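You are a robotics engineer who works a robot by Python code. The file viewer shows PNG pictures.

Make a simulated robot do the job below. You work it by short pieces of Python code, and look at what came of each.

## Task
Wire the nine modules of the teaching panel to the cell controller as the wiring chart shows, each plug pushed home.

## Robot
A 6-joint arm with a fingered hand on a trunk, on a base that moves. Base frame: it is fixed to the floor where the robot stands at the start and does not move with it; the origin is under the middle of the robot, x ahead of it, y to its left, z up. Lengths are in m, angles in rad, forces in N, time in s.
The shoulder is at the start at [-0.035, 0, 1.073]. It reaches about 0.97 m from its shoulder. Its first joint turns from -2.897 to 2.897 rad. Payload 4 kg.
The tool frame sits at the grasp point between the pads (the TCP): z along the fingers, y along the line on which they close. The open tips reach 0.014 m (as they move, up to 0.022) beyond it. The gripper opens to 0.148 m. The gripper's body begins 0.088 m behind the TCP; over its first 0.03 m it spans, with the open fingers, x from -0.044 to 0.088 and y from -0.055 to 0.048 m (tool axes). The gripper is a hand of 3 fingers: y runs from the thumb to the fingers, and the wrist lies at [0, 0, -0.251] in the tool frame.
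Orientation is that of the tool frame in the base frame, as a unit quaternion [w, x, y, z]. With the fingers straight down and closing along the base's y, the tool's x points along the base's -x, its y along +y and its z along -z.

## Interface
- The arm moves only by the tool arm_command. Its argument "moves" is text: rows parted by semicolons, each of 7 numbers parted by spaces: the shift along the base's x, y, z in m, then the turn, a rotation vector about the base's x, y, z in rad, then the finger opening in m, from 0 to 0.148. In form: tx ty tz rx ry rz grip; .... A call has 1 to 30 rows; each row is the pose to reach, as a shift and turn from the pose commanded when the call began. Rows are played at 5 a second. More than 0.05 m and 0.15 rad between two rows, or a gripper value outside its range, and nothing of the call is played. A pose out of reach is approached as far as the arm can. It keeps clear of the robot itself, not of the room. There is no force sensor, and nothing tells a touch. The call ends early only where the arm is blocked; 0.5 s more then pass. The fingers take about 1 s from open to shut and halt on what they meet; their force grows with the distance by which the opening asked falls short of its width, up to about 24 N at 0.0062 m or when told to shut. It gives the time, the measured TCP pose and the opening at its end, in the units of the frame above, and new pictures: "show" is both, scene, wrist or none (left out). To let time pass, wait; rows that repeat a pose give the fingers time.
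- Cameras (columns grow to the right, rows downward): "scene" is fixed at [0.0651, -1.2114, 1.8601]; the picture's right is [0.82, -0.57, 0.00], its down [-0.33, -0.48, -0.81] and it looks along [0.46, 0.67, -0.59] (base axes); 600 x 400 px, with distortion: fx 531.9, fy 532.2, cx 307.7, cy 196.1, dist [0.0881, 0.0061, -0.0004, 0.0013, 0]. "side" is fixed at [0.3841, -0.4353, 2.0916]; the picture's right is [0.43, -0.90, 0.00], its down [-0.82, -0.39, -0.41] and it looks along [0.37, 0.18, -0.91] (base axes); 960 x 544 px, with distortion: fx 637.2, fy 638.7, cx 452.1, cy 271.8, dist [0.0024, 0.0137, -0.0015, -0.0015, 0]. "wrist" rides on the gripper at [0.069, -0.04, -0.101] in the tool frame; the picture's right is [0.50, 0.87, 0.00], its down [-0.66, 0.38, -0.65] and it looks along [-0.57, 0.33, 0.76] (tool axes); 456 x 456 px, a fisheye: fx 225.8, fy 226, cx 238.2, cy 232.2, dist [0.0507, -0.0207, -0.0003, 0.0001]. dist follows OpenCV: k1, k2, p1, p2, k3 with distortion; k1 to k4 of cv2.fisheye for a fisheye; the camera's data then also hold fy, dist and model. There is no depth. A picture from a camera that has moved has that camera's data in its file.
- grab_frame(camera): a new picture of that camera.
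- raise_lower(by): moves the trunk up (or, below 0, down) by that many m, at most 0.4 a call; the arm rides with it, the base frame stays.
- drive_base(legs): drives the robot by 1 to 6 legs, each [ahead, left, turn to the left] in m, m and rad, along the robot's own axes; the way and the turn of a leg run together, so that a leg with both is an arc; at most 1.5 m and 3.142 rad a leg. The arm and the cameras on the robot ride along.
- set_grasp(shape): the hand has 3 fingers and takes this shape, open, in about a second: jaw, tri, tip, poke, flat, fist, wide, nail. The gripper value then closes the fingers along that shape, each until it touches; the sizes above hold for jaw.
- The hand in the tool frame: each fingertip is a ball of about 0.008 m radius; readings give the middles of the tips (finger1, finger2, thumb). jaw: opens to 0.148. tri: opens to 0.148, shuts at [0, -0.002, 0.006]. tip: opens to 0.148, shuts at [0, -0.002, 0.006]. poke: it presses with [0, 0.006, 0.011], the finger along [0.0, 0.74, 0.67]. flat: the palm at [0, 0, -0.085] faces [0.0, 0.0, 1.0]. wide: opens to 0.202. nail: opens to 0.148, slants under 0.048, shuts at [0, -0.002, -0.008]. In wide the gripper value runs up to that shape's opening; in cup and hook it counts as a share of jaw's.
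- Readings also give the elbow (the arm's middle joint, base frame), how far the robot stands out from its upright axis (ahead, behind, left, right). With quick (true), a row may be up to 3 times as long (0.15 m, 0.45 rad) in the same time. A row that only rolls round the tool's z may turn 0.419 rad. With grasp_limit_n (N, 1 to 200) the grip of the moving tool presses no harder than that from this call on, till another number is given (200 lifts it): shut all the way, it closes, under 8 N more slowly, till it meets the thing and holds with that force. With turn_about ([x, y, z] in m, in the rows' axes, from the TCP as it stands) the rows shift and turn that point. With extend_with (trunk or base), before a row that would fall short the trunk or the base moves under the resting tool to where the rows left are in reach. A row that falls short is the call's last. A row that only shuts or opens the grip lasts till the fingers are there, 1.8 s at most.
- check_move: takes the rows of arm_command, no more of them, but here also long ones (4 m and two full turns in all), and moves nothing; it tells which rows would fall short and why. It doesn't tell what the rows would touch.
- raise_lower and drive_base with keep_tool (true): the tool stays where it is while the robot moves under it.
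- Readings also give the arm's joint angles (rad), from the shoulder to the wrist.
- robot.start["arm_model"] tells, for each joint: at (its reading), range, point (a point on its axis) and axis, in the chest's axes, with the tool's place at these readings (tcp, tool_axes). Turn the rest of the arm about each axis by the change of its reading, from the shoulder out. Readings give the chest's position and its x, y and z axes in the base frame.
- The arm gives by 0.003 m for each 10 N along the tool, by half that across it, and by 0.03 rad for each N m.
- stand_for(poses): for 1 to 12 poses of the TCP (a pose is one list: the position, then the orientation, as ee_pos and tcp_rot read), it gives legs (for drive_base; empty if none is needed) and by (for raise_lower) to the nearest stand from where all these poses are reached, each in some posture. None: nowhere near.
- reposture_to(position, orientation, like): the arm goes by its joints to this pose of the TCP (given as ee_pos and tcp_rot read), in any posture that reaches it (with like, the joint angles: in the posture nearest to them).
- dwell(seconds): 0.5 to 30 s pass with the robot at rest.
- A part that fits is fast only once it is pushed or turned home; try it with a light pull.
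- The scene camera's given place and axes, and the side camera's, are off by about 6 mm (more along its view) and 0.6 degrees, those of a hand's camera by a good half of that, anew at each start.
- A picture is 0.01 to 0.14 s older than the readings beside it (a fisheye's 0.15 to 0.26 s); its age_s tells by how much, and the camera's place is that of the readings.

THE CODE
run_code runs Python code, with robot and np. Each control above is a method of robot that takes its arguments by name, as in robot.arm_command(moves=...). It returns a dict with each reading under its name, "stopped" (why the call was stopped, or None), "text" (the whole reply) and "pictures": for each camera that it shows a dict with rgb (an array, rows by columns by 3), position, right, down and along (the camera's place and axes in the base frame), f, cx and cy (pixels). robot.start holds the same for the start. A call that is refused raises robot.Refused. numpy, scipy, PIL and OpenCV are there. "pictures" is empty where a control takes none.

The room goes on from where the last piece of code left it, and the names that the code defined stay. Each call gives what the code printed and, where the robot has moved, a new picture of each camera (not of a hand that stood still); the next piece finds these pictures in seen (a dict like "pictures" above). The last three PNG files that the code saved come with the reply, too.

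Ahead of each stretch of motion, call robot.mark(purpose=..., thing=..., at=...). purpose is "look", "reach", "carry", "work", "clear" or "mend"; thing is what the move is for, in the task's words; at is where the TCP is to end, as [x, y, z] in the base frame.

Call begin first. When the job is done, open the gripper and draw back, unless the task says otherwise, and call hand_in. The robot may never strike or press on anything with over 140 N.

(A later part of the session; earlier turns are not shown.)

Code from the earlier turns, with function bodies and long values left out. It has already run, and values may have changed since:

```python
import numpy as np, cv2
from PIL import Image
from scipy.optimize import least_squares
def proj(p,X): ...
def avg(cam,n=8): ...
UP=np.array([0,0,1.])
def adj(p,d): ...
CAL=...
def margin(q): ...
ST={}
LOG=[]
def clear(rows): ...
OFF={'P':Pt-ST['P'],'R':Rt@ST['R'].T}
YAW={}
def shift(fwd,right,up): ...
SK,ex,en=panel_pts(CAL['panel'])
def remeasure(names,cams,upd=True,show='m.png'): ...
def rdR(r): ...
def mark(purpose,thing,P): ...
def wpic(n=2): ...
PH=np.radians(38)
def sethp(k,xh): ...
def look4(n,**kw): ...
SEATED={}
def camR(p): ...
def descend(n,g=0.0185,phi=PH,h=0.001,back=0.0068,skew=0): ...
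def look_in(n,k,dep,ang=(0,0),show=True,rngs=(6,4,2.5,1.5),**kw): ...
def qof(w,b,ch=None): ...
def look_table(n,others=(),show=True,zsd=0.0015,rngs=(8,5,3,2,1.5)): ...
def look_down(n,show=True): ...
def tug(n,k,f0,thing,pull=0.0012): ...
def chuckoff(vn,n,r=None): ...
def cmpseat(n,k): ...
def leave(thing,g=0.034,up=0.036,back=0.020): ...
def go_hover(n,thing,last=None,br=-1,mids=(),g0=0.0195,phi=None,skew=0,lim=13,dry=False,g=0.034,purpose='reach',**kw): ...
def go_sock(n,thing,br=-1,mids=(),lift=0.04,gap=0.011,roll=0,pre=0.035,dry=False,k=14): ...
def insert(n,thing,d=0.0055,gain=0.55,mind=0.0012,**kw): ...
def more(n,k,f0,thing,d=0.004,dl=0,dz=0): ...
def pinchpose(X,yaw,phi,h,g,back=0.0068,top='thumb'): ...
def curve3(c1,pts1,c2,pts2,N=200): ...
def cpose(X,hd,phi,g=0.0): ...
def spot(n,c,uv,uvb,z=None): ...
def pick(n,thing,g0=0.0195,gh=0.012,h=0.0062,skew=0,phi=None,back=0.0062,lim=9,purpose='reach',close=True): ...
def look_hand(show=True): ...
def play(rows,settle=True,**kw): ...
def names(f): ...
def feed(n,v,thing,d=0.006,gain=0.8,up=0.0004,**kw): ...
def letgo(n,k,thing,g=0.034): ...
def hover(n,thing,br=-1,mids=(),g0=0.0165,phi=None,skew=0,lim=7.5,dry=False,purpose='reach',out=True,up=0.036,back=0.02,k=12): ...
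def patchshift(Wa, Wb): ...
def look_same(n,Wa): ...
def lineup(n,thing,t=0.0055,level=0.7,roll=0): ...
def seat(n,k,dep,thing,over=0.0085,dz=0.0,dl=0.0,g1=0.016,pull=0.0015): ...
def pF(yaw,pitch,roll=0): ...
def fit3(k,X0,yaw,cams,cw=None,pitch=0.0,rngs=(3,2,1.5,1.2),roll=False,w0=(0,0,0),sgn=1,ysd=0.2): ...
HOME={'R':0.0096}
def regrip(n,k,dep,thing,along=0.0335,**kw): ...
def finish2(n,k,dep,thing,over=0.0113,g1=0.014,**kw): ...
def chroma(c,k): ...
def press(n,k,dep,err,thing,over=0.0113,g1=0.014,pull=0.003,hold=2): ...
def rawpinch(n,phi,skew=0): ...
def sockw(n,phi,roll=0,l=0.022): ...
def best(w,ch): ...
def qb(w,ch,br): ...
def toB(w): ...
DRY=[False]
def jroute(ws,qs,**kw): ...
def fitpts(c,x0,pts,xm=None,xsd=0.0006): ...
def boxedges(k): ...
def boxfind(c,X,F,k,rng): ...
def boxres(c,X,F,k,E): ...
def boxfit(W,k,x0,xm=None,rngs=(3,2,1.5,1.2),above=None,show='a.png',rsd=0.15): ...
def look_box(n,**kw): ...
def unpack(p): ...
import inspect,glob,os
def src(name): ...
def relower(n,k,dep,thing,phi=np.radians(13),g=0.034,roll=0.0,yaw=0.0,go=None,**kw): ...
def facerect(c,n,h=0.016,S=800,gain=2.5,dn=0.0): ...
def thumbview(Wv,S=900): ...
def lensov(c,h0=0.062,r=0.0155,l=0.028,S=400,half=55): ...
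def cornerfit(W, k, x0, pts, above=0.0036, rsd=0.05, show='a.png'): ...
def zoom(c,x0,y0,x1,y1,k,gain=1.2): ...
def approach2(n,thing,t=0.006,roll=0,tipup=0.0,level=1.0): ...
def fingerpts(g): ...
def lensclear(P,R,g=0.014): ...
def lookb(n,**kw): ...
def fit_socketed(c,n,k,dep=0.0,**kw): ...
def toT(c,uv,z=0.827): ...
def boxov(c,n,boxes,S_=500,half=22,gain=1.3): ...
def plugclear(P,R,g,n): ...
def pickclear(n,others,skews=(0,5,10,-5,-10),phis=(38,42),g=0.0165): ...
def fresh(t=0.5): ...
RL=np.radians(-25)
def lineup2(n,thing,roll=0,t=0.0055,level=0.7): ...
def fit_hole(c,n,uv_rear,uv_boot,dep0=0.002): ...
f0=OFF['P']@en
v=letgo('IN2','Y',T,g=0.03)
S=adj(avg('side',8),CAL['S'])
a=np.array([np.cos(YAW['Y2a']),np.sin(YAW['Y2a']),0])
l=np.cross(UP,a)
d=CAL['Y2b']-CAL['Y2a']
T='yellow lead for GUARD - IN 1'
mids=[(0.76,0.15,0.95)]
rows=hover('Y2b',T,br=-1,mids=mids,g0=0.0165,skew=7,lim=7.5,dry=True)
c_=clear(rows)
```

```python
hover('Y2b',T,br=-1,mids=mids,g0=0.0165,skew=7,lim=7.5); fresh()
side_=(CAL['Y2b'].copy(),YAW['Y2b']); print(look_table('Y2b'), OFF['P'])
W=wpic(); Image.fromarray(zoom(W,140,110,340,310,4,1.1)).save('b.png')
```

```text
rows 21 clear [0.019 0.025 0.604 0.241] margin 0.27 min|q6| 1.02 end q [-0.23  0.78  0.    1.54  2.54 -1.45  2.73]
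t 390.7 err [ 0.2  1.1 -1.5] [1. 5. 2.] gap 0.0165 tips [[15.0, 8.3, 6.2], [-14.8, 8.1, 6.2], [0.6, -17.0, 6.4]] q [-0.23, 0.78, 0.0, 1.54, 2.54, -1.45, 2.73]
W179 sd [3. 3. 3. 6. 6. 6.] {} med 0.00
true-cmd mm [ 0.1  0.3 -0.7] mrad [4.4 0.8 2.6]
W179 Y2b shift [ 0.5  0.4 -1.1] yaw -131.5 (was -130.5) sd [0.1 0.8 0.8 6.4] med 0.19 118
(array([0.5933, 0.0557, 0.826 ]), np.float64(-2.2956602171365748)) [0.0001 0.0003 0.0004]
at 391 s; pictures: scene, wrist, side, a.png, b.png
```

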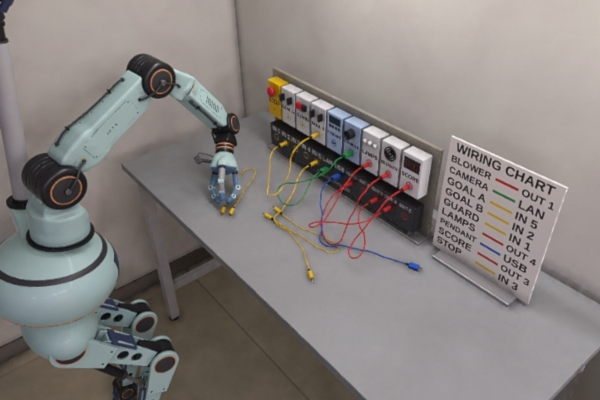

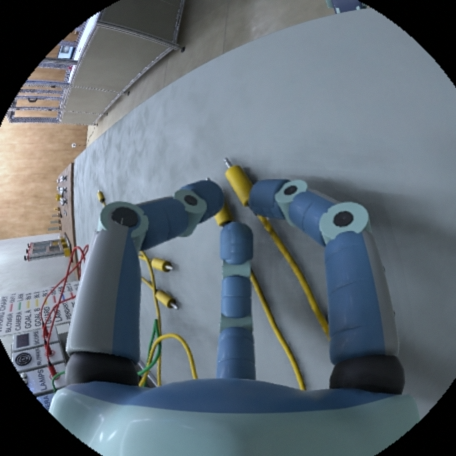

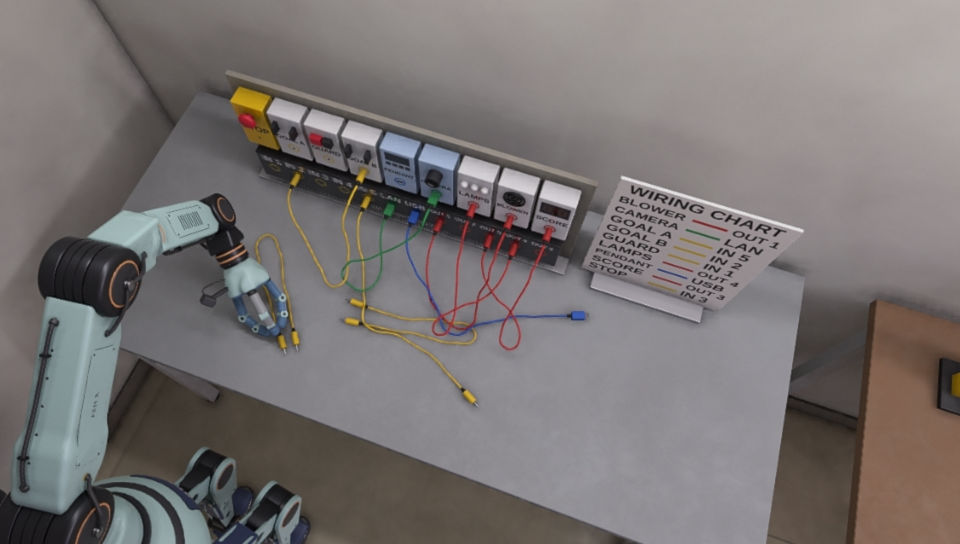

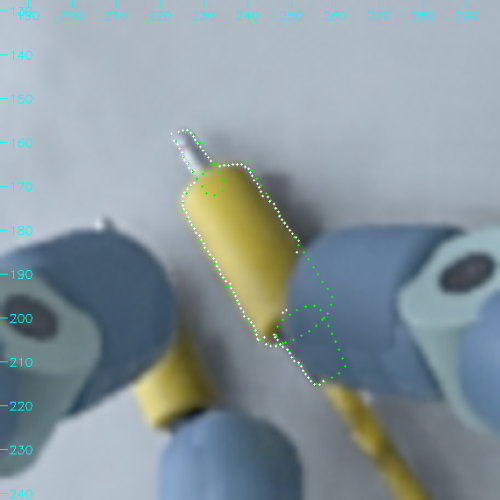

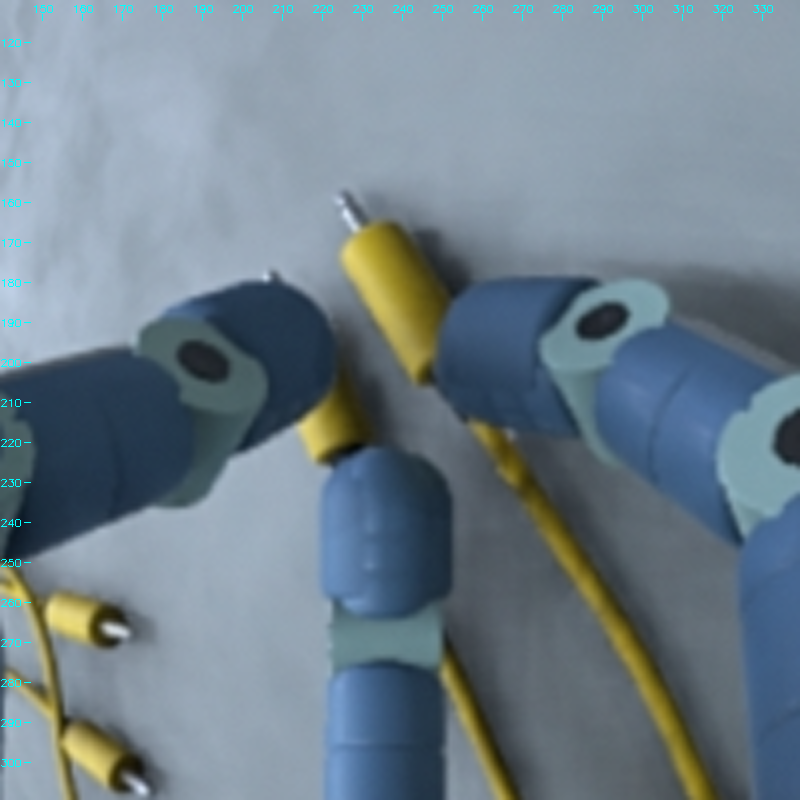

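```python
code='''
def tipz():
    r=ST['r']; R=rdR(r); return [round(float((np.array(r['ee_pos'])+R@np.array(t))[2]),4) for t in r['fingertips']]
def down(n,thing,skew=0,off=0.0,h=0.003,phi=None,g=0.0165,back=0.0068):
    a=np.array([np.cos(YAW[n]),np.sin(YAW[n]),0]); rt=-np.cross(UP,a)
    rows=descend(n,g=g,h=h,skew=np.radians(skew),phi=phi or PH,back=back)
    rows=[(r[0]+rt*off*s,r[1],r[2]) for r,s in zip(rows,(0.3,0.3,0.6,1))]
    mark('reach',thing,rows[-1][0]); play(rows); fresh(); x,d,ne=look_down(n); print('tip z',tipz(),'err z %.1f'%((ST['r']['ee_pos'][2]-ST['P'][2])*1e3)); return x,d,ne
'''
open('lib43.py','w').write(code); exec(code)
x,d,ne=down('Y2b',T,skew=7,off=0.002)
```

```text
t 392.7 err [1.4 0.  1.8] [7. 3. 5.] gap 0.0164 tips [[13.6, 4.8, 5.0], [-13.9, 3.9, 5.1], [0.6, -17.0, 6.4]] q [-0.2, 0.79, 0.0, 1.6, 2.52, -1.38, 2.75]
grip fit [-0.8  3.3 12.7] [38.8 -6.6  0.3] pivot [-1.4  6.9  8.3] n 92 med 0.18
tips mid rel. plug: along -6.9 left -0.8 above 3.1
tip z [0.8277, 0.8277, 0.8446] err z 1.4
at 393 s; pictures: scene, wrist, side, d.png
```

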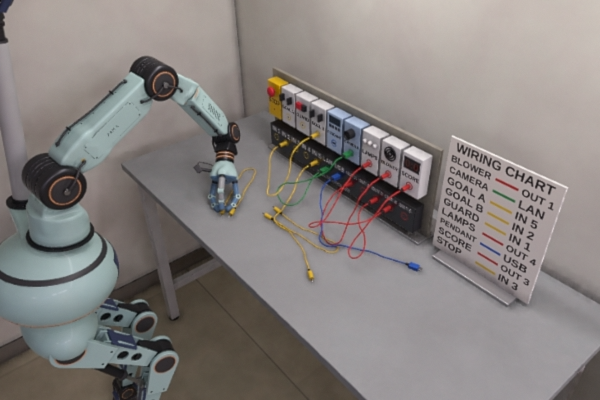

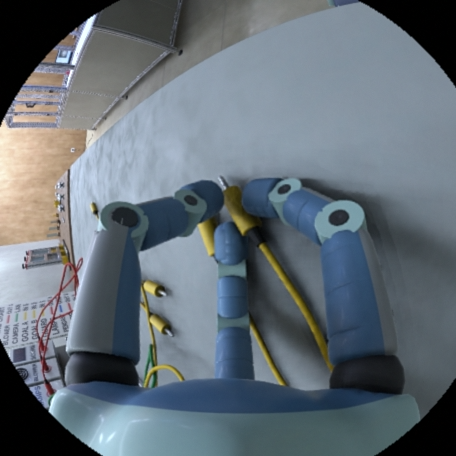

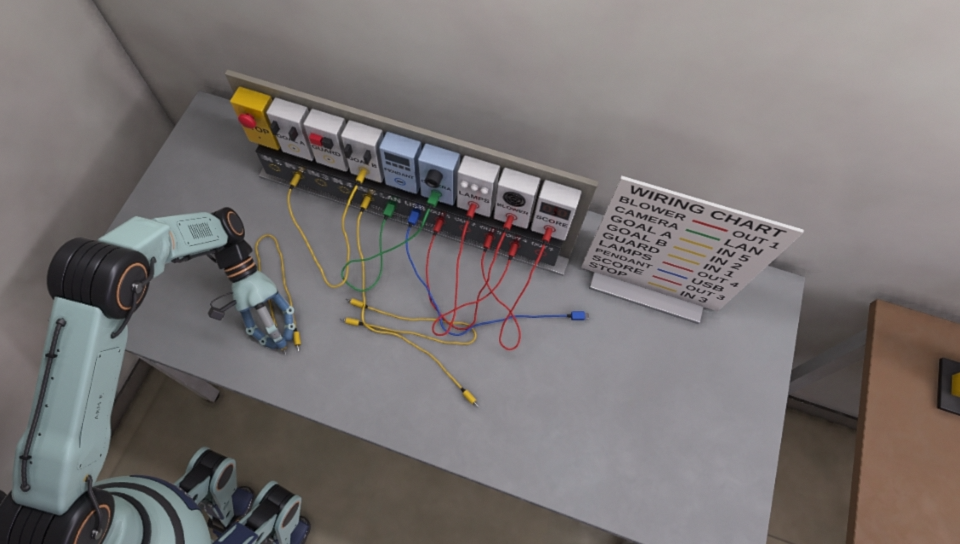

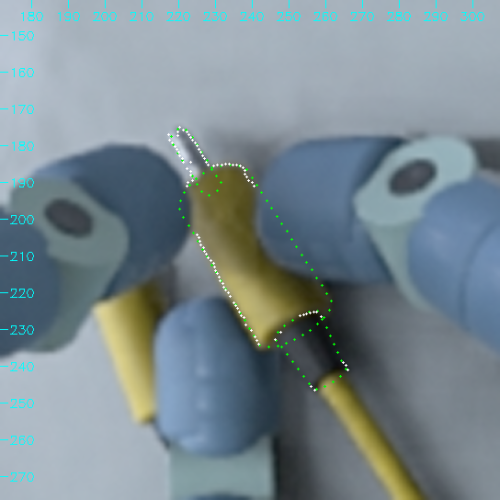

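```python
x2=x.copy(); x2[:3]=[-0.0005,0.0025,0.0125]; x2[4]*=0.7; sethp('Y',x2); g_=ST['g']; ST['g']=0.0105
mids=[(0.72,0.17,0.92)]
DRY[0]=True; rows=go_sock('IN1',T,br=-1,mids=mids,lift=0.04,gap=0.012,roll=RL,dry=True); DRY[0]=False; ST['g']=g_
c_=clear(rows); print(np.round(c_[:,:2],3).T)
if c_[:,1].min()>0.02 and c_[2:,0].min()>0.03:
    play([(ST['P']-UP*0.0007,ST['R'].copy(),0.0105)],grasp_limit_n=7.5); print(tipz())
    if max(tipz()[:2])<0.8300:
        go_sock('IN1',T,br=-1,mids=mids,lift=0.04,gap=0.012,roll=RL); fresh(); e=look4('IN1')
```

```text
rows 21 clear [0.012 0.026 0.621 0.259] margin 0.24 min|q6| 0.48 end q [-0.33  0.65  0.    1.68  1.08 -0.48  1.82]
elev [38, 38, 38, 39, 39, 39, 39, 38, 38, 38, 38, 38, 37, 37, 37, 37, 37, 37, 37, 37, 37]
[[-0.2   0.8   0.    1.6   2.52 -1.38  2.76]
 [-0.2   0.72  0.    1.62  2.53 -1.43  2.73]
 [-0.46  0.49  0.    1.95  1.69 -0.95  2.3 ]
 [-0.35  0.59  0.    1.82  0.98 -0.53  1.94]
 [-0.33  0.65  0.    1.68  1.08 -0.48  1.82]]
[[0.012 0.036 0.042 0.046 0.05  0.054 0.058 0.063 0.067 0.072 0.076 0.079 0.079 0.076 0.073 0.07  0.067 0.064 0.062 0.06  0.06 ]
 [0.15  0.156 0.167 0.18  0.192 0.205 0.218 0.222 0.216 0.21  0.204 0.193 0.176 0.157 0.139 0.121 0.103 0.085 0.064 0.039 0.026]]
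t 393.9 err [0.7 0.5 0.8] [5. 4. 6.] gap 0.014 tips [[10.3, 3.9, 3.7], [-12.3, 3.4, 4.0], [0.2, -9.8, 3.6]] q [-0.2, 0.79, 0.0, 1.6, 2.52, -1.38, 2.76]
[0.8285, 0.8286, 0.8393]
rows 21 clear [0.012 0.026 0.621 0.259] margin 0.24 min|q6| 0.48 end q [-0.33  0.65  0.    1.68  1.08 -0.48  1.82]
elev [38, 38, 38, 39, 39, 39, 39, 39, 38, 38, 38, 38, 38, 37, 37, 37, 37, 37, 37, 37, 37]
t 398.8 err [ 1.1 -1.8 -1.3] [-3.  4. -0.] gap 0.0106 tips [[11.8, 6.6, 5.9], [-11.9, 8.0, 6.1], [-0.4, -12.2, 5.9]] q [-0.33, 0.65, 0.0, 1.68, 1.09, -0.48, 1.8]
true-cmd mm [ 0.1 -2.9 -0.4] mrad [-2.4  2.5  0.6]
Traceback (most recent call last):
  File "code103", line 7, in look4
    e=look3(nv(),n,**kw); x=HP['x']; print('tips mid rel. plug: along %.1f left %.1f above %.1f'%tuple(handF(x[3:]).T@(m-x[:3])*1000)); return e
  File "code65", line 4, in look3
    return look_sock(vn,n,xm=HP['xm'],y0=HP['y0'],**kw)
  File "code47", line 10, in look_sock
    kw.setdefault('ysd',0.3); kw.setdefault('use',(0,2)); xx=fh(W,**kw); e=tiperr(n,Pt,Rt); t_,F_=tip_hand(); SK,ex,en=panel_pts(CAL['panel'])
                                                             ~~^^^^^^^^
  File "code39", line 3, in fh
    x,E,_=fit_hand(W,HP['k'],HP['x'],**kw); HP['x']=x; HP['E']=E; return x
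          ~~~~~~~~^^^^^^^^^^^^^^^^^^^^^^^^
numpy.linalg.LinAlgError: Singular matrix
at 399 s; pictures: scene, wrist, side
```

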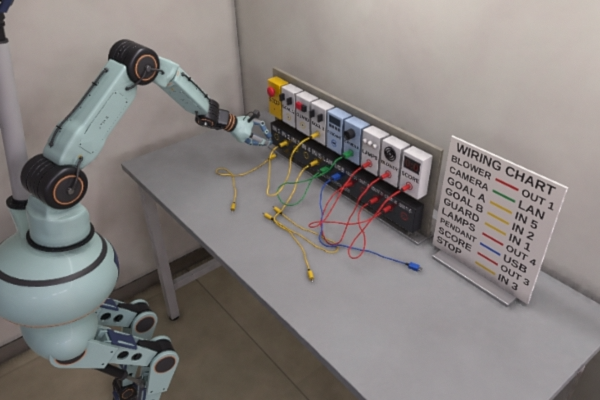

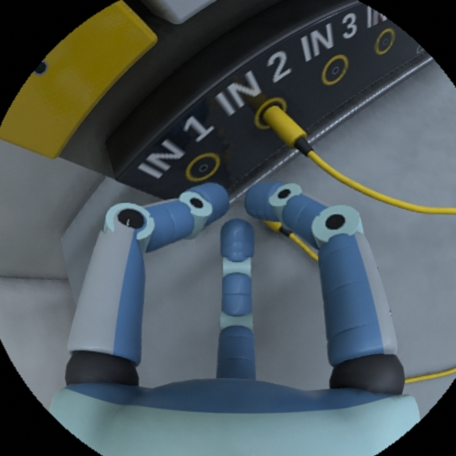

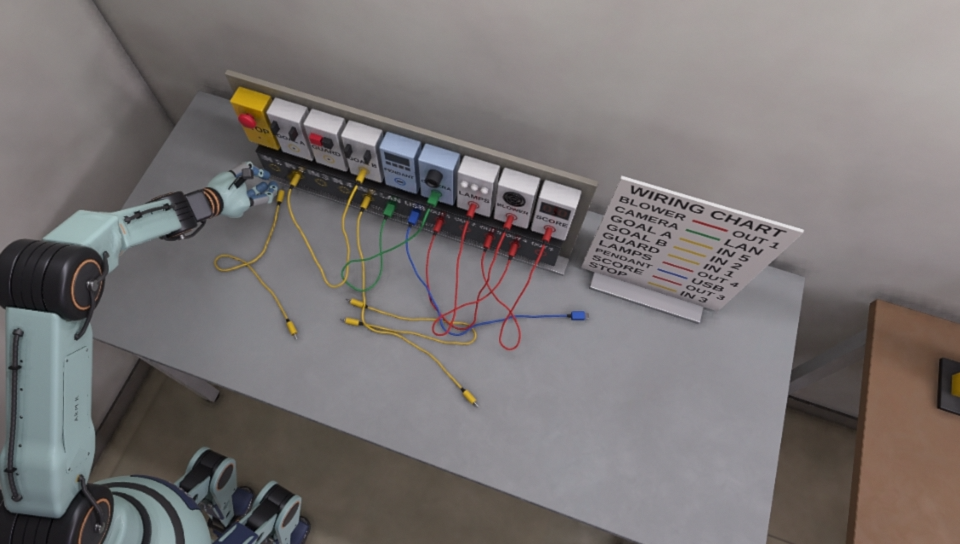

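```python
for i,(P_,R_,g_,r_) in enumerate(LOG):
    if P_[2]<0.84 and g_<0.0135 and 'fingertips' in r_ and r_.get('shape')=='tri':
        t_=np.array(r_['fingertips']); Rr_=rdR(r_); z=[(np.array(r_['ee_pos'])+Rr_@t)[2] for t in t_]
        pv=LOG[i-1][3]; tp_=np.array(pv['fingertips']); zp=[(np.array(pv['ee_pos'])+rdR(pv)@t)[2] for t in tp_]
        print('t%.0f elev %.0f ask %.1f cmdz %.1f | before z %.1f %.1f | gap %.1f dist %.1f y %.1f %.1f thumb %.1f,%.1f z %.1f %.1f %.1f'%(r_['time'],np.degrees(-np.arcsin(R_[2,2])),g_*1e3,P_[2]*1e3,zp[0]*1e3,zp[1]*1e3,r_['finger_gap']*1e3,np.linalg.norm(t_[0]-t_[1])*1e3,t_[0,1]*1e3,t_[1,1]*1e3,t_[2,1]*1e3,t_[2,2]*1e3,*(np.array(z)*1e3)))
        s=''
        for j in range(i+1,min(i+5,len(LOG))):
            r2=LOG[j][3]; t2=np.array(r2['fingertips'])
            if LOG[j][2]>0.0135: break
            s+=' > t%.0f gap %.1f dist %.1f y %.1f th %.1f,%.1f'%(r2['time'],r2['finger_gap']*1e3,np.linalg.norm(t2[0]-t2[1])*1e3,t2[:2,1].mean()*1e3,t2[2,1]*1e3,t2[2,2]*1e3)
        print('      ',s)
S=adj(avg('side',8),CAL['S']); C=adj(avg('scene',8),CAL['C']); Image.fromarray(zoom(S,200,150,360,350,5)).save('a.png')
W=wpic(); Image.fromarray(zoom(W,200,150,380,300,5,1.3)).save('b.png')
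```

```text
t54 elev 38 ask 12.0 cmdz 829.6 | before z 829.4 829.4 | gap 15.5 dist 22.6 y 2.1 1.4 thumb -9.1,3.7 z 828.6 829.6 837.3
        > t56 gap 15.2 dist 24.1 y 3.2 th -9.1,3.7 > t57 gap 14.4 dist 24.1 y 3.2 th -7.3,3.0 > t58 gap 14.5 dist 22.7 y 3.8 th -8.5,2.3 > t59 gap 14.8 dist 21.4 y 3.7 th -7.3,1.9
t78 elev 38 ask 12.0 cmdz 829.4 | before z 847.2 828.9 | gap 18.0 dist 16.2 y 2.9 9.0 thumb -11.9,3.4 z 837.9 828.4 826.9
        > t81 gap 15.8 dist 17.3 y 5.0 th -12.5,5.3 > t82 gap 15.4 dist 19.2 y 5.8 th -12.5,5.3 > t83 gap 12.9 dist 13.4 y 4.2 th -9.8,4.1
t98 elev 38 ask 12.0 cmdz 827.0 | before z 830.3 830.2 | gap 15.2 dist 22.8 y 2.4 2.9 thumb -10.3,4.7 z 827.8 827.4 836.8
        > t99 gap 15.3 dist 24.1 y 2.6 th -8.5,2.5 > t100 gap 14.7 dist 22.7 y 2.9 th -8.0,1.8 > t101 gap 15.2 dist 22.7 y 2.9 th -7.2,2.6 > t102 gap 15.2 dist 22.9 y 3.8 th -7.2,2.6
t114 elev 38 ask 12.0 cmdz 827.4 | before z 830.3 829.1 | gap 16.3 dist 22.9 y 1.7 1.8 thumb -9.2,2.8 z 829.9 829.7 838.3
        > t116 gap 15.3 dist 22.4 y 3.0 th -7.5,2.5 > t118 gap 15.3 dist 22.4 y 3.0 th -8.2,2.9 > t119 gap 14.4 dist 22.2 y 3.8 th -8.2,2.9 > t120 gap 16.3 dist 22.2 y 3.8 th -5.6,1.0
t133 elev 38 ask 12.0 cmdz 826.3 | before z 828.0 827.8 | gap 16.4 dist 22.7 y -0.3 0.5 thumb -11.8,3.8 z 829.6 827.7 837.8
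        > t136 gap 14.5 dist 22.2 y 2.2 th -7.7,2.3 > t137 gap 14.3 dist 21.6 y 2.2 th -7.7,2.3 > t138 gap 15.2 dist 21.6 y 2.2 th -6.9,0.4 > t139 gap 14.8 dist 21.7 y 3.4 th -6.9,1.7
t153 elev 38 ask 12.0 cmdz 830.9 | before z 830.6 829.3 | gap 14.9 dist 23.0 y 3.3 2.0 thumb -8.1,3.8 z 828.8 829.5 837.6
        > t157 gap 12.9 dist 24.2 y 6.5 th -13.8,6.1
t173 elev 38 ask 12.0 cmdz 833.3 | before z 829.0 829.2 | gap 14.7 dist 23.1 y 3.8 2.7 thumb -8.3,3.1 z 829.0 830.4 839.3
        > t175 gap 13.8 dist 13.7 y 3.5 th -6.5,2.1
t187 elev 38 ask 10.0 cmdz 829.1 | before z 829.3 828.8 | gap 15.0 dist 24.4 y 1.9 1.9 thumb -10.8,3.9 z 828.6 828.7 838.8
        > t188 gap 13.2 dist 24.4 y 2.9 th -8.6,3.3 > t191 gap 14.7 dist 24.2 y 3.9 th -8.5,3.1 > t192 gap 14.2 dist 24.2 y 3.9 th -8.5,3.1 > t193 gap 14.6 dist 23.7 y 4.2 th -7.9,2.2
t206 elev 38 ask 10.5 cmdz 828.2 | before z 828.0 828.5 | gap 15.0 dist 24.2 y 1.1 1.7 thumb -10.9,3.9 z 828.5 827.9 838.4
        > t210 gap 12.6 dist 24.0 y 2.9 th -7.4,3.8 > t211 gap 12.7 dist 23.5 y 3.4 th -7.4,3.8 > t212 gap 13.7 dist 23.0 y 4.5 th -8.3,3.1 > t213 gap 13.8 dist 21.7 y 4.5 th -6.5,1.6
t232 elev 32 ask 11.0 cmdz 830.2 | before z 828.7 827.9 | gap 14.0 dist 24.1 y 1.3 1.7 thumb -9.9,3.5 z 831.4 830.4 840.9
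        > t237 gap 14.1 dist 22.6 y 3.1 th -7.9,2.9 > t239 gap 14.0 dist 22.6 y 3.1 th -7.9,2.9 > t240 gap 14.1 dist 23.6 y 3.9 th -8.7,1.7 > t241 gap 14.0 dist 22.9 y 3.4 th -7.3,1.3
t314 elev 31 ask 11.5 cmdz 835.0 | before z 828.7 828.8 | gap 13.3 dist 28.8 y 4.0 4.3 thumb -8.3,2.6 z 830.6 830.4 842.4
        > t320 gap 11.5 dist 25.7 y 7.3 th -15.0,6.0 > t321 gap 11.5 dist 25.7 y 7.3 th -15.0,6.0 > t321 gap 11.3 dist 28.1 y 4.5 th -8.5,3.3 > t323 gap 10.2 dist 28.1 y 4.0 th -7.2,2.9
t339 elev 38 ask 10.5 cmdz 832.3 | before z 828.0 828.8 | gap 16.0 dist 24.3 y 1.9 2.3 thumb -10.8,2.6 z 828.0 827.7 839.0
        > t344 gap 14.8 dist 23.3 y 2.2 th -8.8,2.7 > t345 gap 14.8 dist 23.3 y 2.2 th -8.8,2.7 > t346 gap 14.7 dist 24.5 y 3.6 th -8.3,1.9 > t347 gap 14.1 dist 22.2 y 3.5 th -7.0,2.6
t367 elev 42 ask 10.5 cmdz 833.7 | before z 831.6 832.3 | gap 14.7 dist 25.4 y 4.1 0.7 thumb -8.6,2.6 z 829.1 831.5 839.3
        > t372 gap 12.8 dist 23.1 y 3.6 th -7.9,2.8 > t374 gap 12.5 dist 22.0 y 3.4 th -7.9,2.8 > t376 gap 13.0 dist 19.8 y 3.9 th -7.7,1.6 > t377 gap 13.0 dist 21.0 y 3.7 th -7.7,1.6
t394 elev 38 ask 10.5 cmdz 833.0 | before z 828.7 829.2 | gap 14.0 dist 22.6 y 3.9 3.4 thumb -9.8,3.6 z 828.5 828.6 839.3
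        > t399 gap 10.6 dist 23.7 y 7.3 th -12.2,5.9
at 399 s; pictures: a.png, b.png
```

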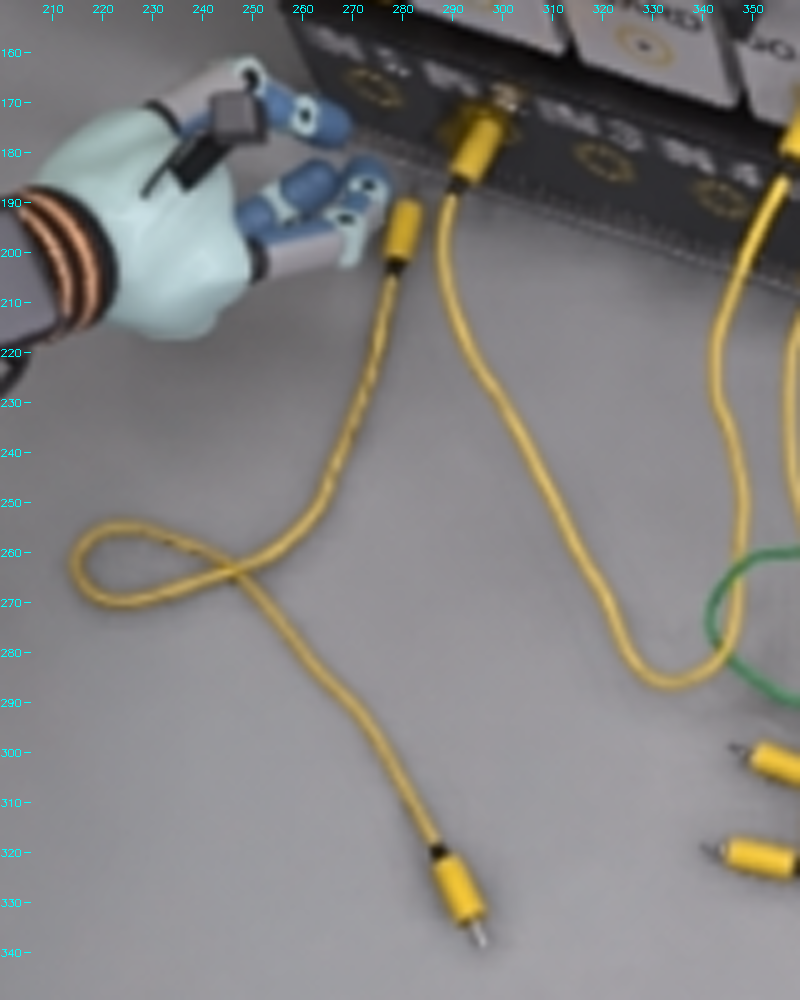

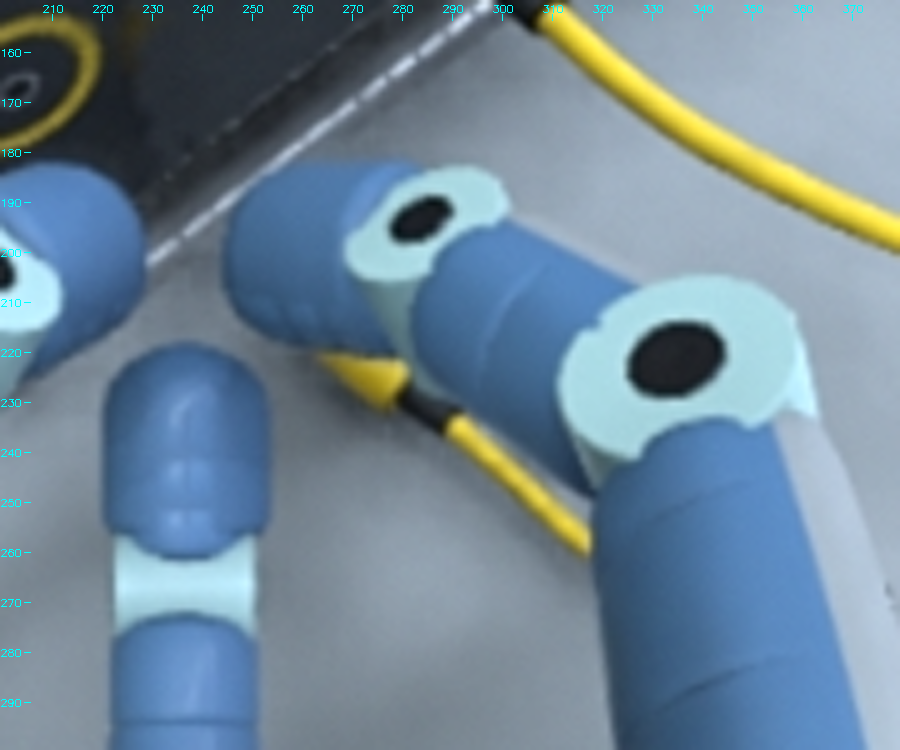

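```python
spot('Y2b',S,(280.3,195.7),(278.5,203)); spot('Y2a',S,(291.5,327.5),(287.5,320)); remeasure(['Y2b','Y2a'],[S],show='a.png')
d=CAL['Y2b']-SK['IN1']; print('off face %.1f right %.1f'%(-d@en*1e3,d@ex*1e3))
for sk_ in (0,-10,-20):
    for br in (-1,1):
        H=pinchpose(CAL['Y2b'],YAW['Y2b']+np.radians(sk_),PH,0.001,0.0165); q=qof(H,br); print(sk_,br,np.round(q,2),'%.2f'%margin(q),np.round(clear([H])[0,:2],3))
def tri2(c1,uv1,c2,uv2):
    f=lambda X: np.r_[proj(c1,X)[0]-uv1,proj(c2,X)[0]-uv2]; s=least_squares(f,[0.85,0.1,0.85]); return s.x,s.fun
Image.fromarray(zoom(C,225,125,315,205,10)).save('b.png')
```

```text
Y2b [0.8894 0.2427 0.8271] yaw 19.3 moved mm [-1.9 -0.5] deg -0.3 n [42] med 0.33
Y2a [0.6275 0.0517 0.8271] yaw -125.1 moved mm [-2.3 -2. ] deg -2.0 n [59] med 0.24
Y2b [0.8897 0.2429 0.8271] yaw 18.9 moved mm [0.2 0.2] deg -0.5 n [42] med 0.33
Y2a [0.6284 0.0532 0.8271] yaw -124.3 moved mm [1.  1.5] deg 0.8 n [60] med 0.20
off face 33.0 right 10.7
0 -1 [-0.12  0.76  0.    1.67 -0.41 -0.39 -2.9 ] 0.10 [-0.006  0.017]
0 1 [-0.12  0.76  0.    1.67  2.73  0.39  0.24] 0.13 [-0.006  0.017]
-10 -1 [-0.19  0.76  0.    1.69  0.11 -0.39  3.04] -0.03 [-0.006  0.017]
-10 1 [-0.19  0.76  0.    1.69 -3.03  0.39 -0.11] -0.17 [-0.006  0.017]
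-20 -1 [-0.25  0.77  0.    1.66  0.6  -0.43  2.72] 0.28 [-0.006  0.017]
-20 1 [-0.25  0.77  0.    1.66 -2.54  0.43 -0.42] 0.32 [-0.006  0.017]
at 399 s; pictures: a.png, b.png
```

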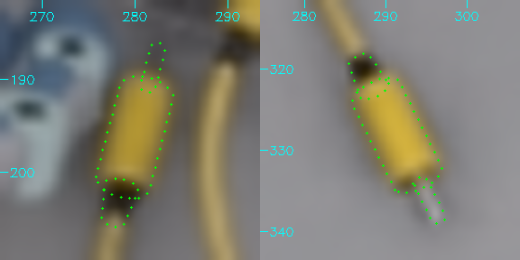

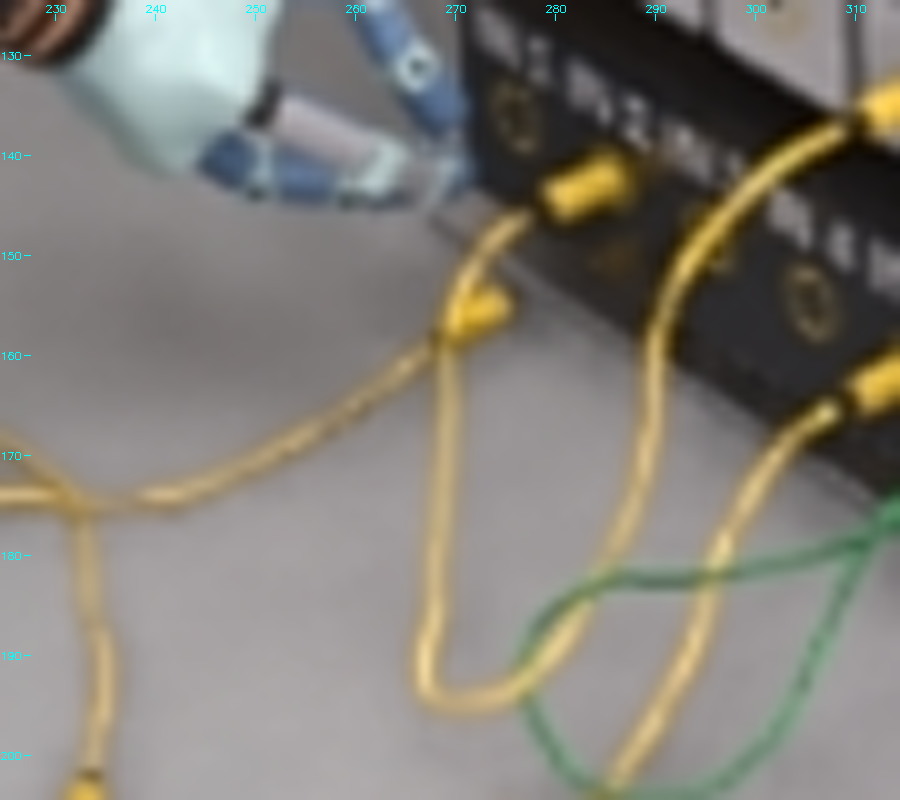

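```python
SKW=-14.5
DRY[0]=True; rows=hover('Y2b',T,br=-1,g0=0.0175,skew=SKW,lim=7.5,dry=True,out=False); DRY[0]=False
q=qof(pinchpose(CAL['Y2b'],YAW['Y2b']+np.radians(SKW),PH,0.001,0.0165),-1); print(np.round(q,2),margin(q))
if margin(q)>0.06:
    hover('Y2b',T,br=-1,g0=0.0175,skew=SKW,lim=7.5,out=False,purpose='mend'); fresh(); print(look_table('Y2b'),OFF['P'])
    W=wpic(); Image.fromarray(zoom(W,140,90,360,310,4,1.2)).save('b.png')
```

```text
rows 6 clear [0.019 0.028 0.616 0.308] margin 0.10 min|q6| 0.37 end q [-0.22  0.67  0.    1.8   0.33 -0.42  2.9 ]
[[-0.33  0.65  0.    1.68  1.09 -0.48  1.81]
 [-0.22  0.59  0.    1.81  0.39 -0.36  2.84]
 [-0.22  0.67  0.    1.8   0.33 -0.42  2.9 ]]
[(0.873, 0.252, 0.901), (0.868, 0.249, 0.898), (0.863, 0.245, 0.896), (0.857, 0.24, 0.893), (0.856, 0.239, 0.87), (0.856, 0.239, 0.857)]
elev [36, 36, 37, 38, 38, 38]
[-0.21  0.77  0.    1.68  0.32 -0.4   2.9 ] 0.10360845687539788
rows 6 clear [0.019 0.028 0.616 0.308] margin 0.10 min|q6| 0.37 end q [-0.22  0.67  0.    1.8   0.33 -0.42  2.9 ]
t 401.0 err [-0.7 -1.  -1. ] [ 2. -4. -1.] gap 0.0175 tips [[14.0, 8.0, 5.4], [-14.3, 8.2, 6.0], [0.5, -17.0, 6.7]] q [-0.22, 0.67, 0.0, 1.81, 0.32, -0.43, 2.91]
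W181 sd [0.6 0.7 0.4 4.7 3.8 4.5] {'IN1': 48, 'IN2': 22, 'IN2*': 94} med 0.21
true-cmd mm [-0.7 -2.9 -1. ] mrad [ 1.1 -1.9 -2.7]
W181 Y2b shift [ 1.4  0.  -0.9] yaw 19.8 (was 18.9) sd [0.5 0.4 0.6 7.3] med 0.27 105
(array([0.891 , 0.243 , 0.8263]), np.float64(0.34629429704213727)) [-0.0007 -0.0029 -0.0001]
at 402 s; pictures: scene, wrist, side, a.png, b.png
```

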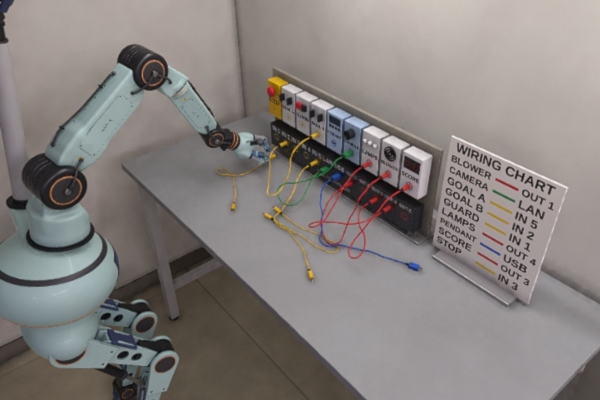

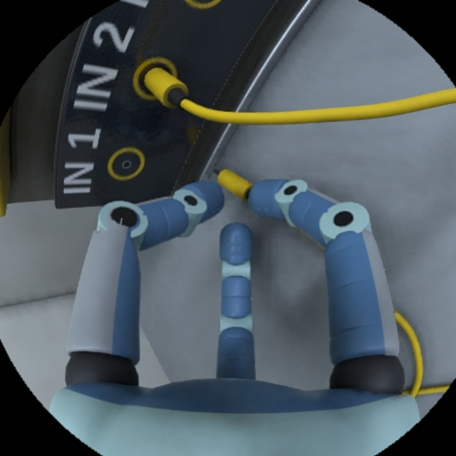

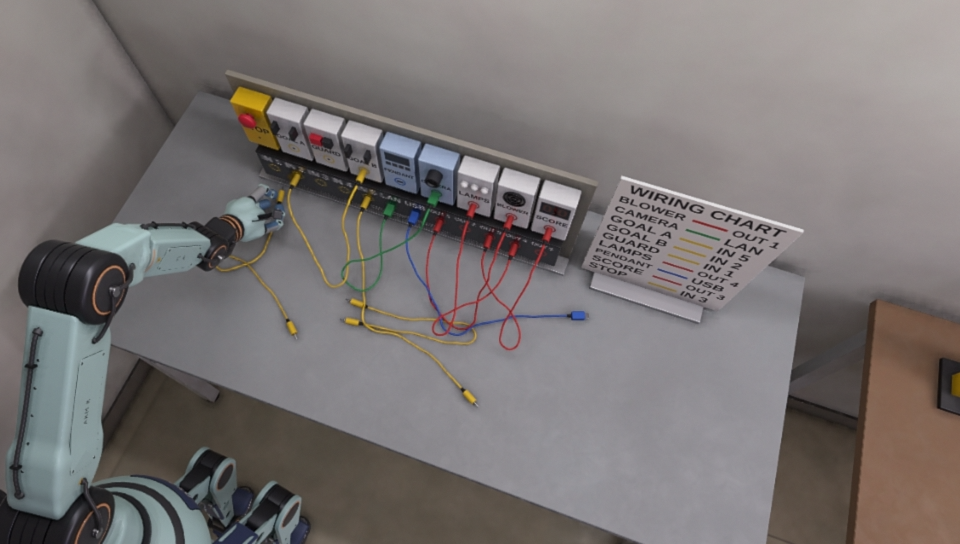

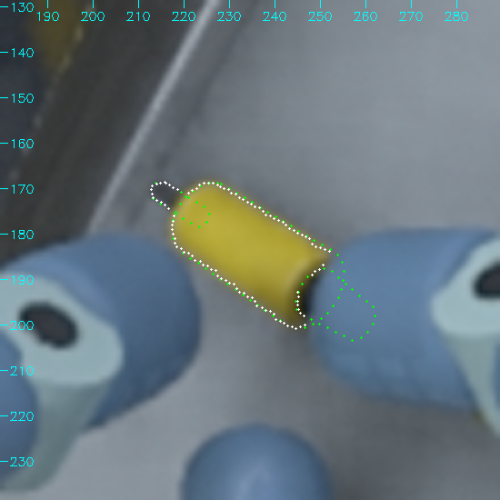

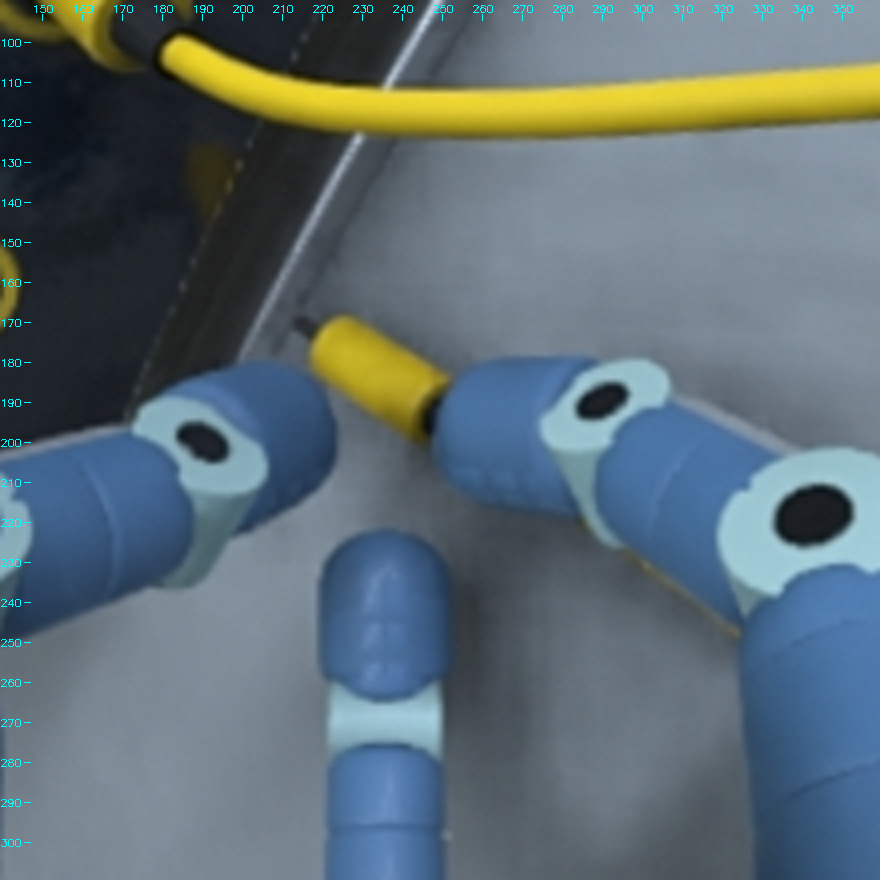

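```python
x,d,ne=down('Y2b',T,skew=-15.3,off=0.0018,h=0.001,g=0.0175,back=0.0062)
```

```text
t 403.0 err [-0.5 -0.6  2.3] [ 4. -8.  3.] gap 0.0171 tips [[12.9, 4.4, 5.5], [-15.0, 4.8, 5.2], [0.5, -17.0, 6.7]] q [-0.21, 0.76, 0.0, 1.68, 0.3, -0.39, 2.91]
grip fit [-2.   5.  11.1] [37.5 12.5 -0. ] pivot [-0.8  8.4  6.7] n 90 med 0.29
tips mid rel. plug: along -5.8 left -0.0 above 3.3
tip z [0.8306, 0.8303, 0.8472] err z 5.4
at 403 s; pictures: scene, wrist, side, d.png
```

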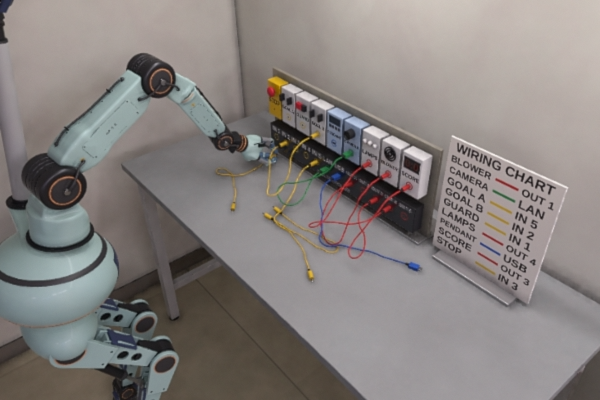

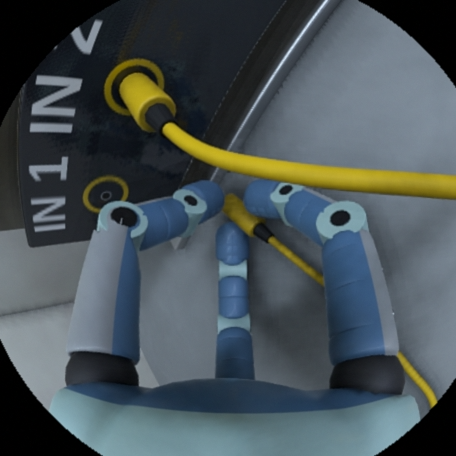

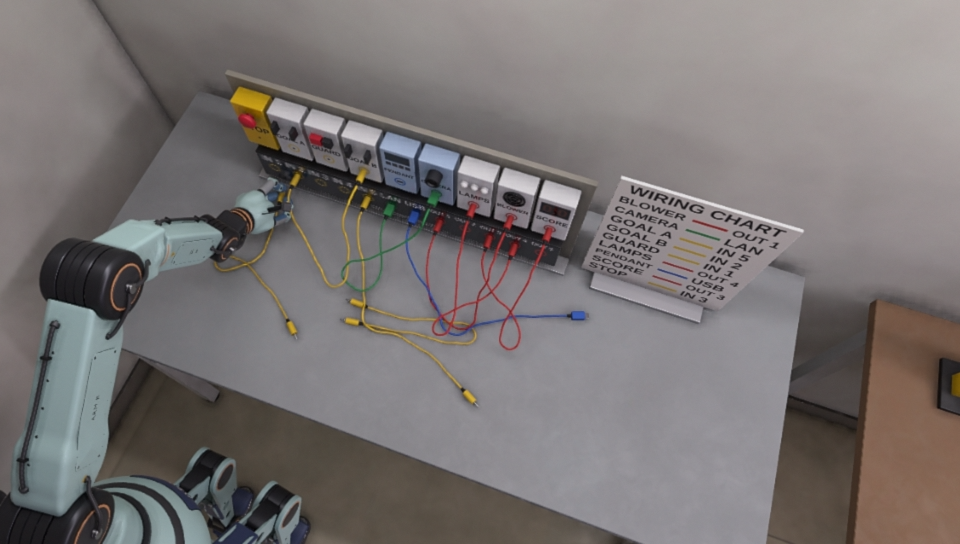

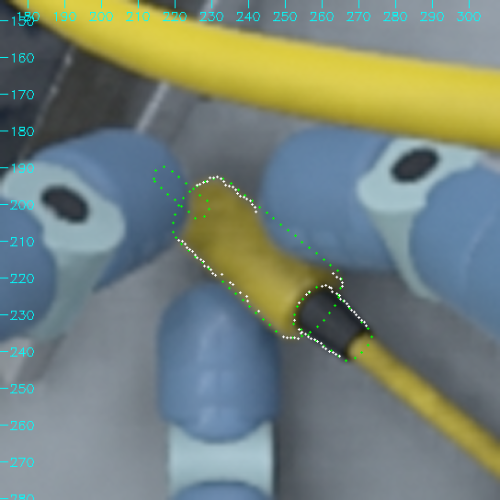

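```python
x2=x.copy(); x2[:3]=[-0.001,0.002,0.0118]; x2[3]=np.radians(39); x2[4]*=0.5; sethp('Y',x2); g_=ST['g']; ST['g']=0.0105
DRY[0]=True; rows=go_sock('IN1',T,br=-1,mids=[],lift=0.02,gap=0.012,roll=RL,pre=0.012,dry=True); DRY[0]=False; ST['g']=g_
print(np.round(clear(rows)[:,:2],3).T,[tuple(np.round(r_[0],3).tolist()) for r_ in rows])
play([(ST['P'],ST['R'].copy(),0.0105)],grasp_limit_n=7.5); print(tipz())
```

```text
rows 6 clear [0.01  0.015 0.609 0.267] margin 0.11 min|q6| 0.37 end q [-0.39  0.7   0.    1.64  1.21 -0.66  1.86]
elev [38, 36, 34, 33, 33, 32]
[[-0.21  0.77  0.    1.67  0.32 -0.39  2.89]
 [-0.21  0.73  0.    1.68  0.35 -0.36  2.86]
 [-0.39  0.68  0.    1.69  1.19 -0.68  1.9 ]
 [-0.39  0.7   0.    1.64  1.21 -0.66  1.86]]
[[0.01  0.025 0.038 0.049 0.055 0.056]
 [0.015 0.02  0.027 0.033 0.037 0.026]] [(0.887, 0.242, 0.848), (0.881, 0.245, 0.864), (0.874, 0.248, 0.878), (0.868, 0.251, 0.891), (0.864, 0.253, 0.899), (0.875, 0.254, 0.901)]
t 404.3 err [-1.1 -1.3  0.2] [ 4. -5.  3.] gap 0.0152 tips [[12.0, 3.9, 4.0], [-11.6, 3.0, 4.8], [0.6, -10.2, 2.4]] q [-0.21, 0.77, 0.0, 1.68, 0.3, -0.39, 2.91]
[0.827, 0.8273, 0.8392]
at 404 s; pictures: scene, wrist, side
```

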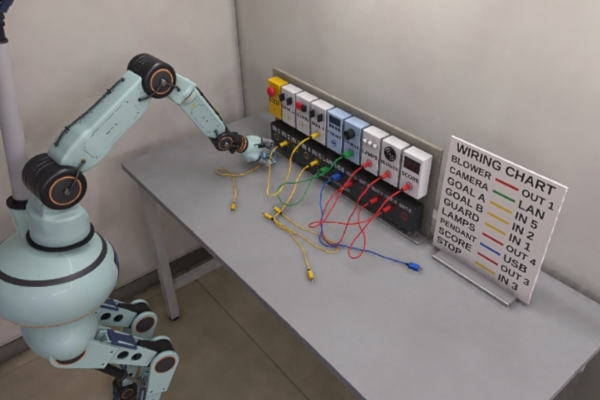

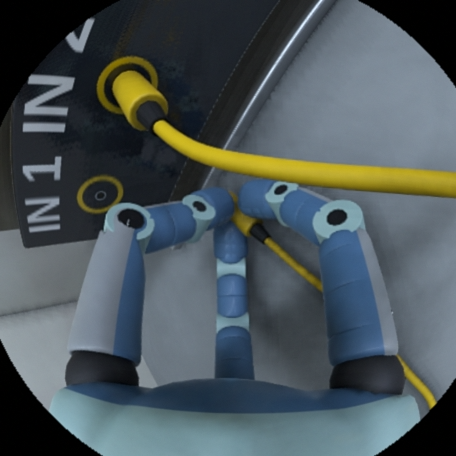

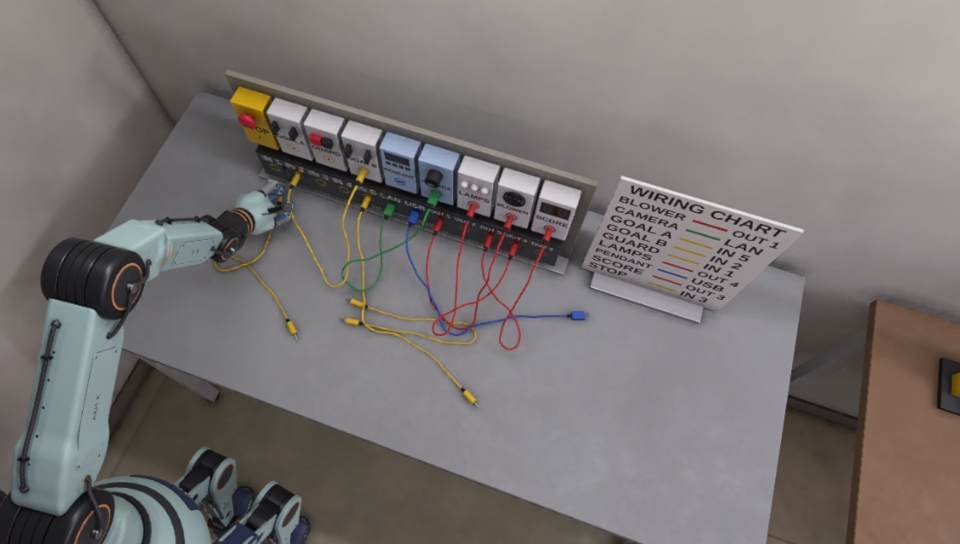

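```python
go_sock('IN1',T,br=-1,mids=[],lift=0.02,gap=0.012,roll=RL,pre=0.012); fresh()
e=look4('IN1')
```

```text
rows 6 clear [0.01  0.015 0.609 0.267] margin 0.11 min|q6| 0.37 end q [-0.39  0.7   0.    1.64  1.21 -0.66  1.86]
elev [38, 36, 34, 33, 33, 32]
t 405.9 err [-0.9 -2.5 -1.1] [3. 3. 3.] gap 0.0141 tips [[12.0, 3.9, 4.0], [-11.6, 3.0, 4.8], [-0.1, -9.7, 3.4]] q [-0.38, 0.7, 0.0, 1.65, 1.2, -0.65, 1.87]
true-cmd mm [-0.9 -3.7 -0.8] mrad [1.9 0.5 3.6]
centre [-0.7  2.7  9.7] pitch/yaw/roll [36.4  7.9 -0. ] sd [0.4 0.4 0.7 1.6 0.8 0.1] pinch [0.1 6.  5.1] tip [ -4.4 -13.2  31.2] n [17, 0, 38] med 0.12
tip: gap 15.09 right 4.52 up -3.44 mm | axis right -0.6 up -3.3 roll -24.6 deg
tips mid rel. plug: along -4.8 left -0.3 above 2.5
at 407 s; pictures: scene, wrist, side, a.png
```

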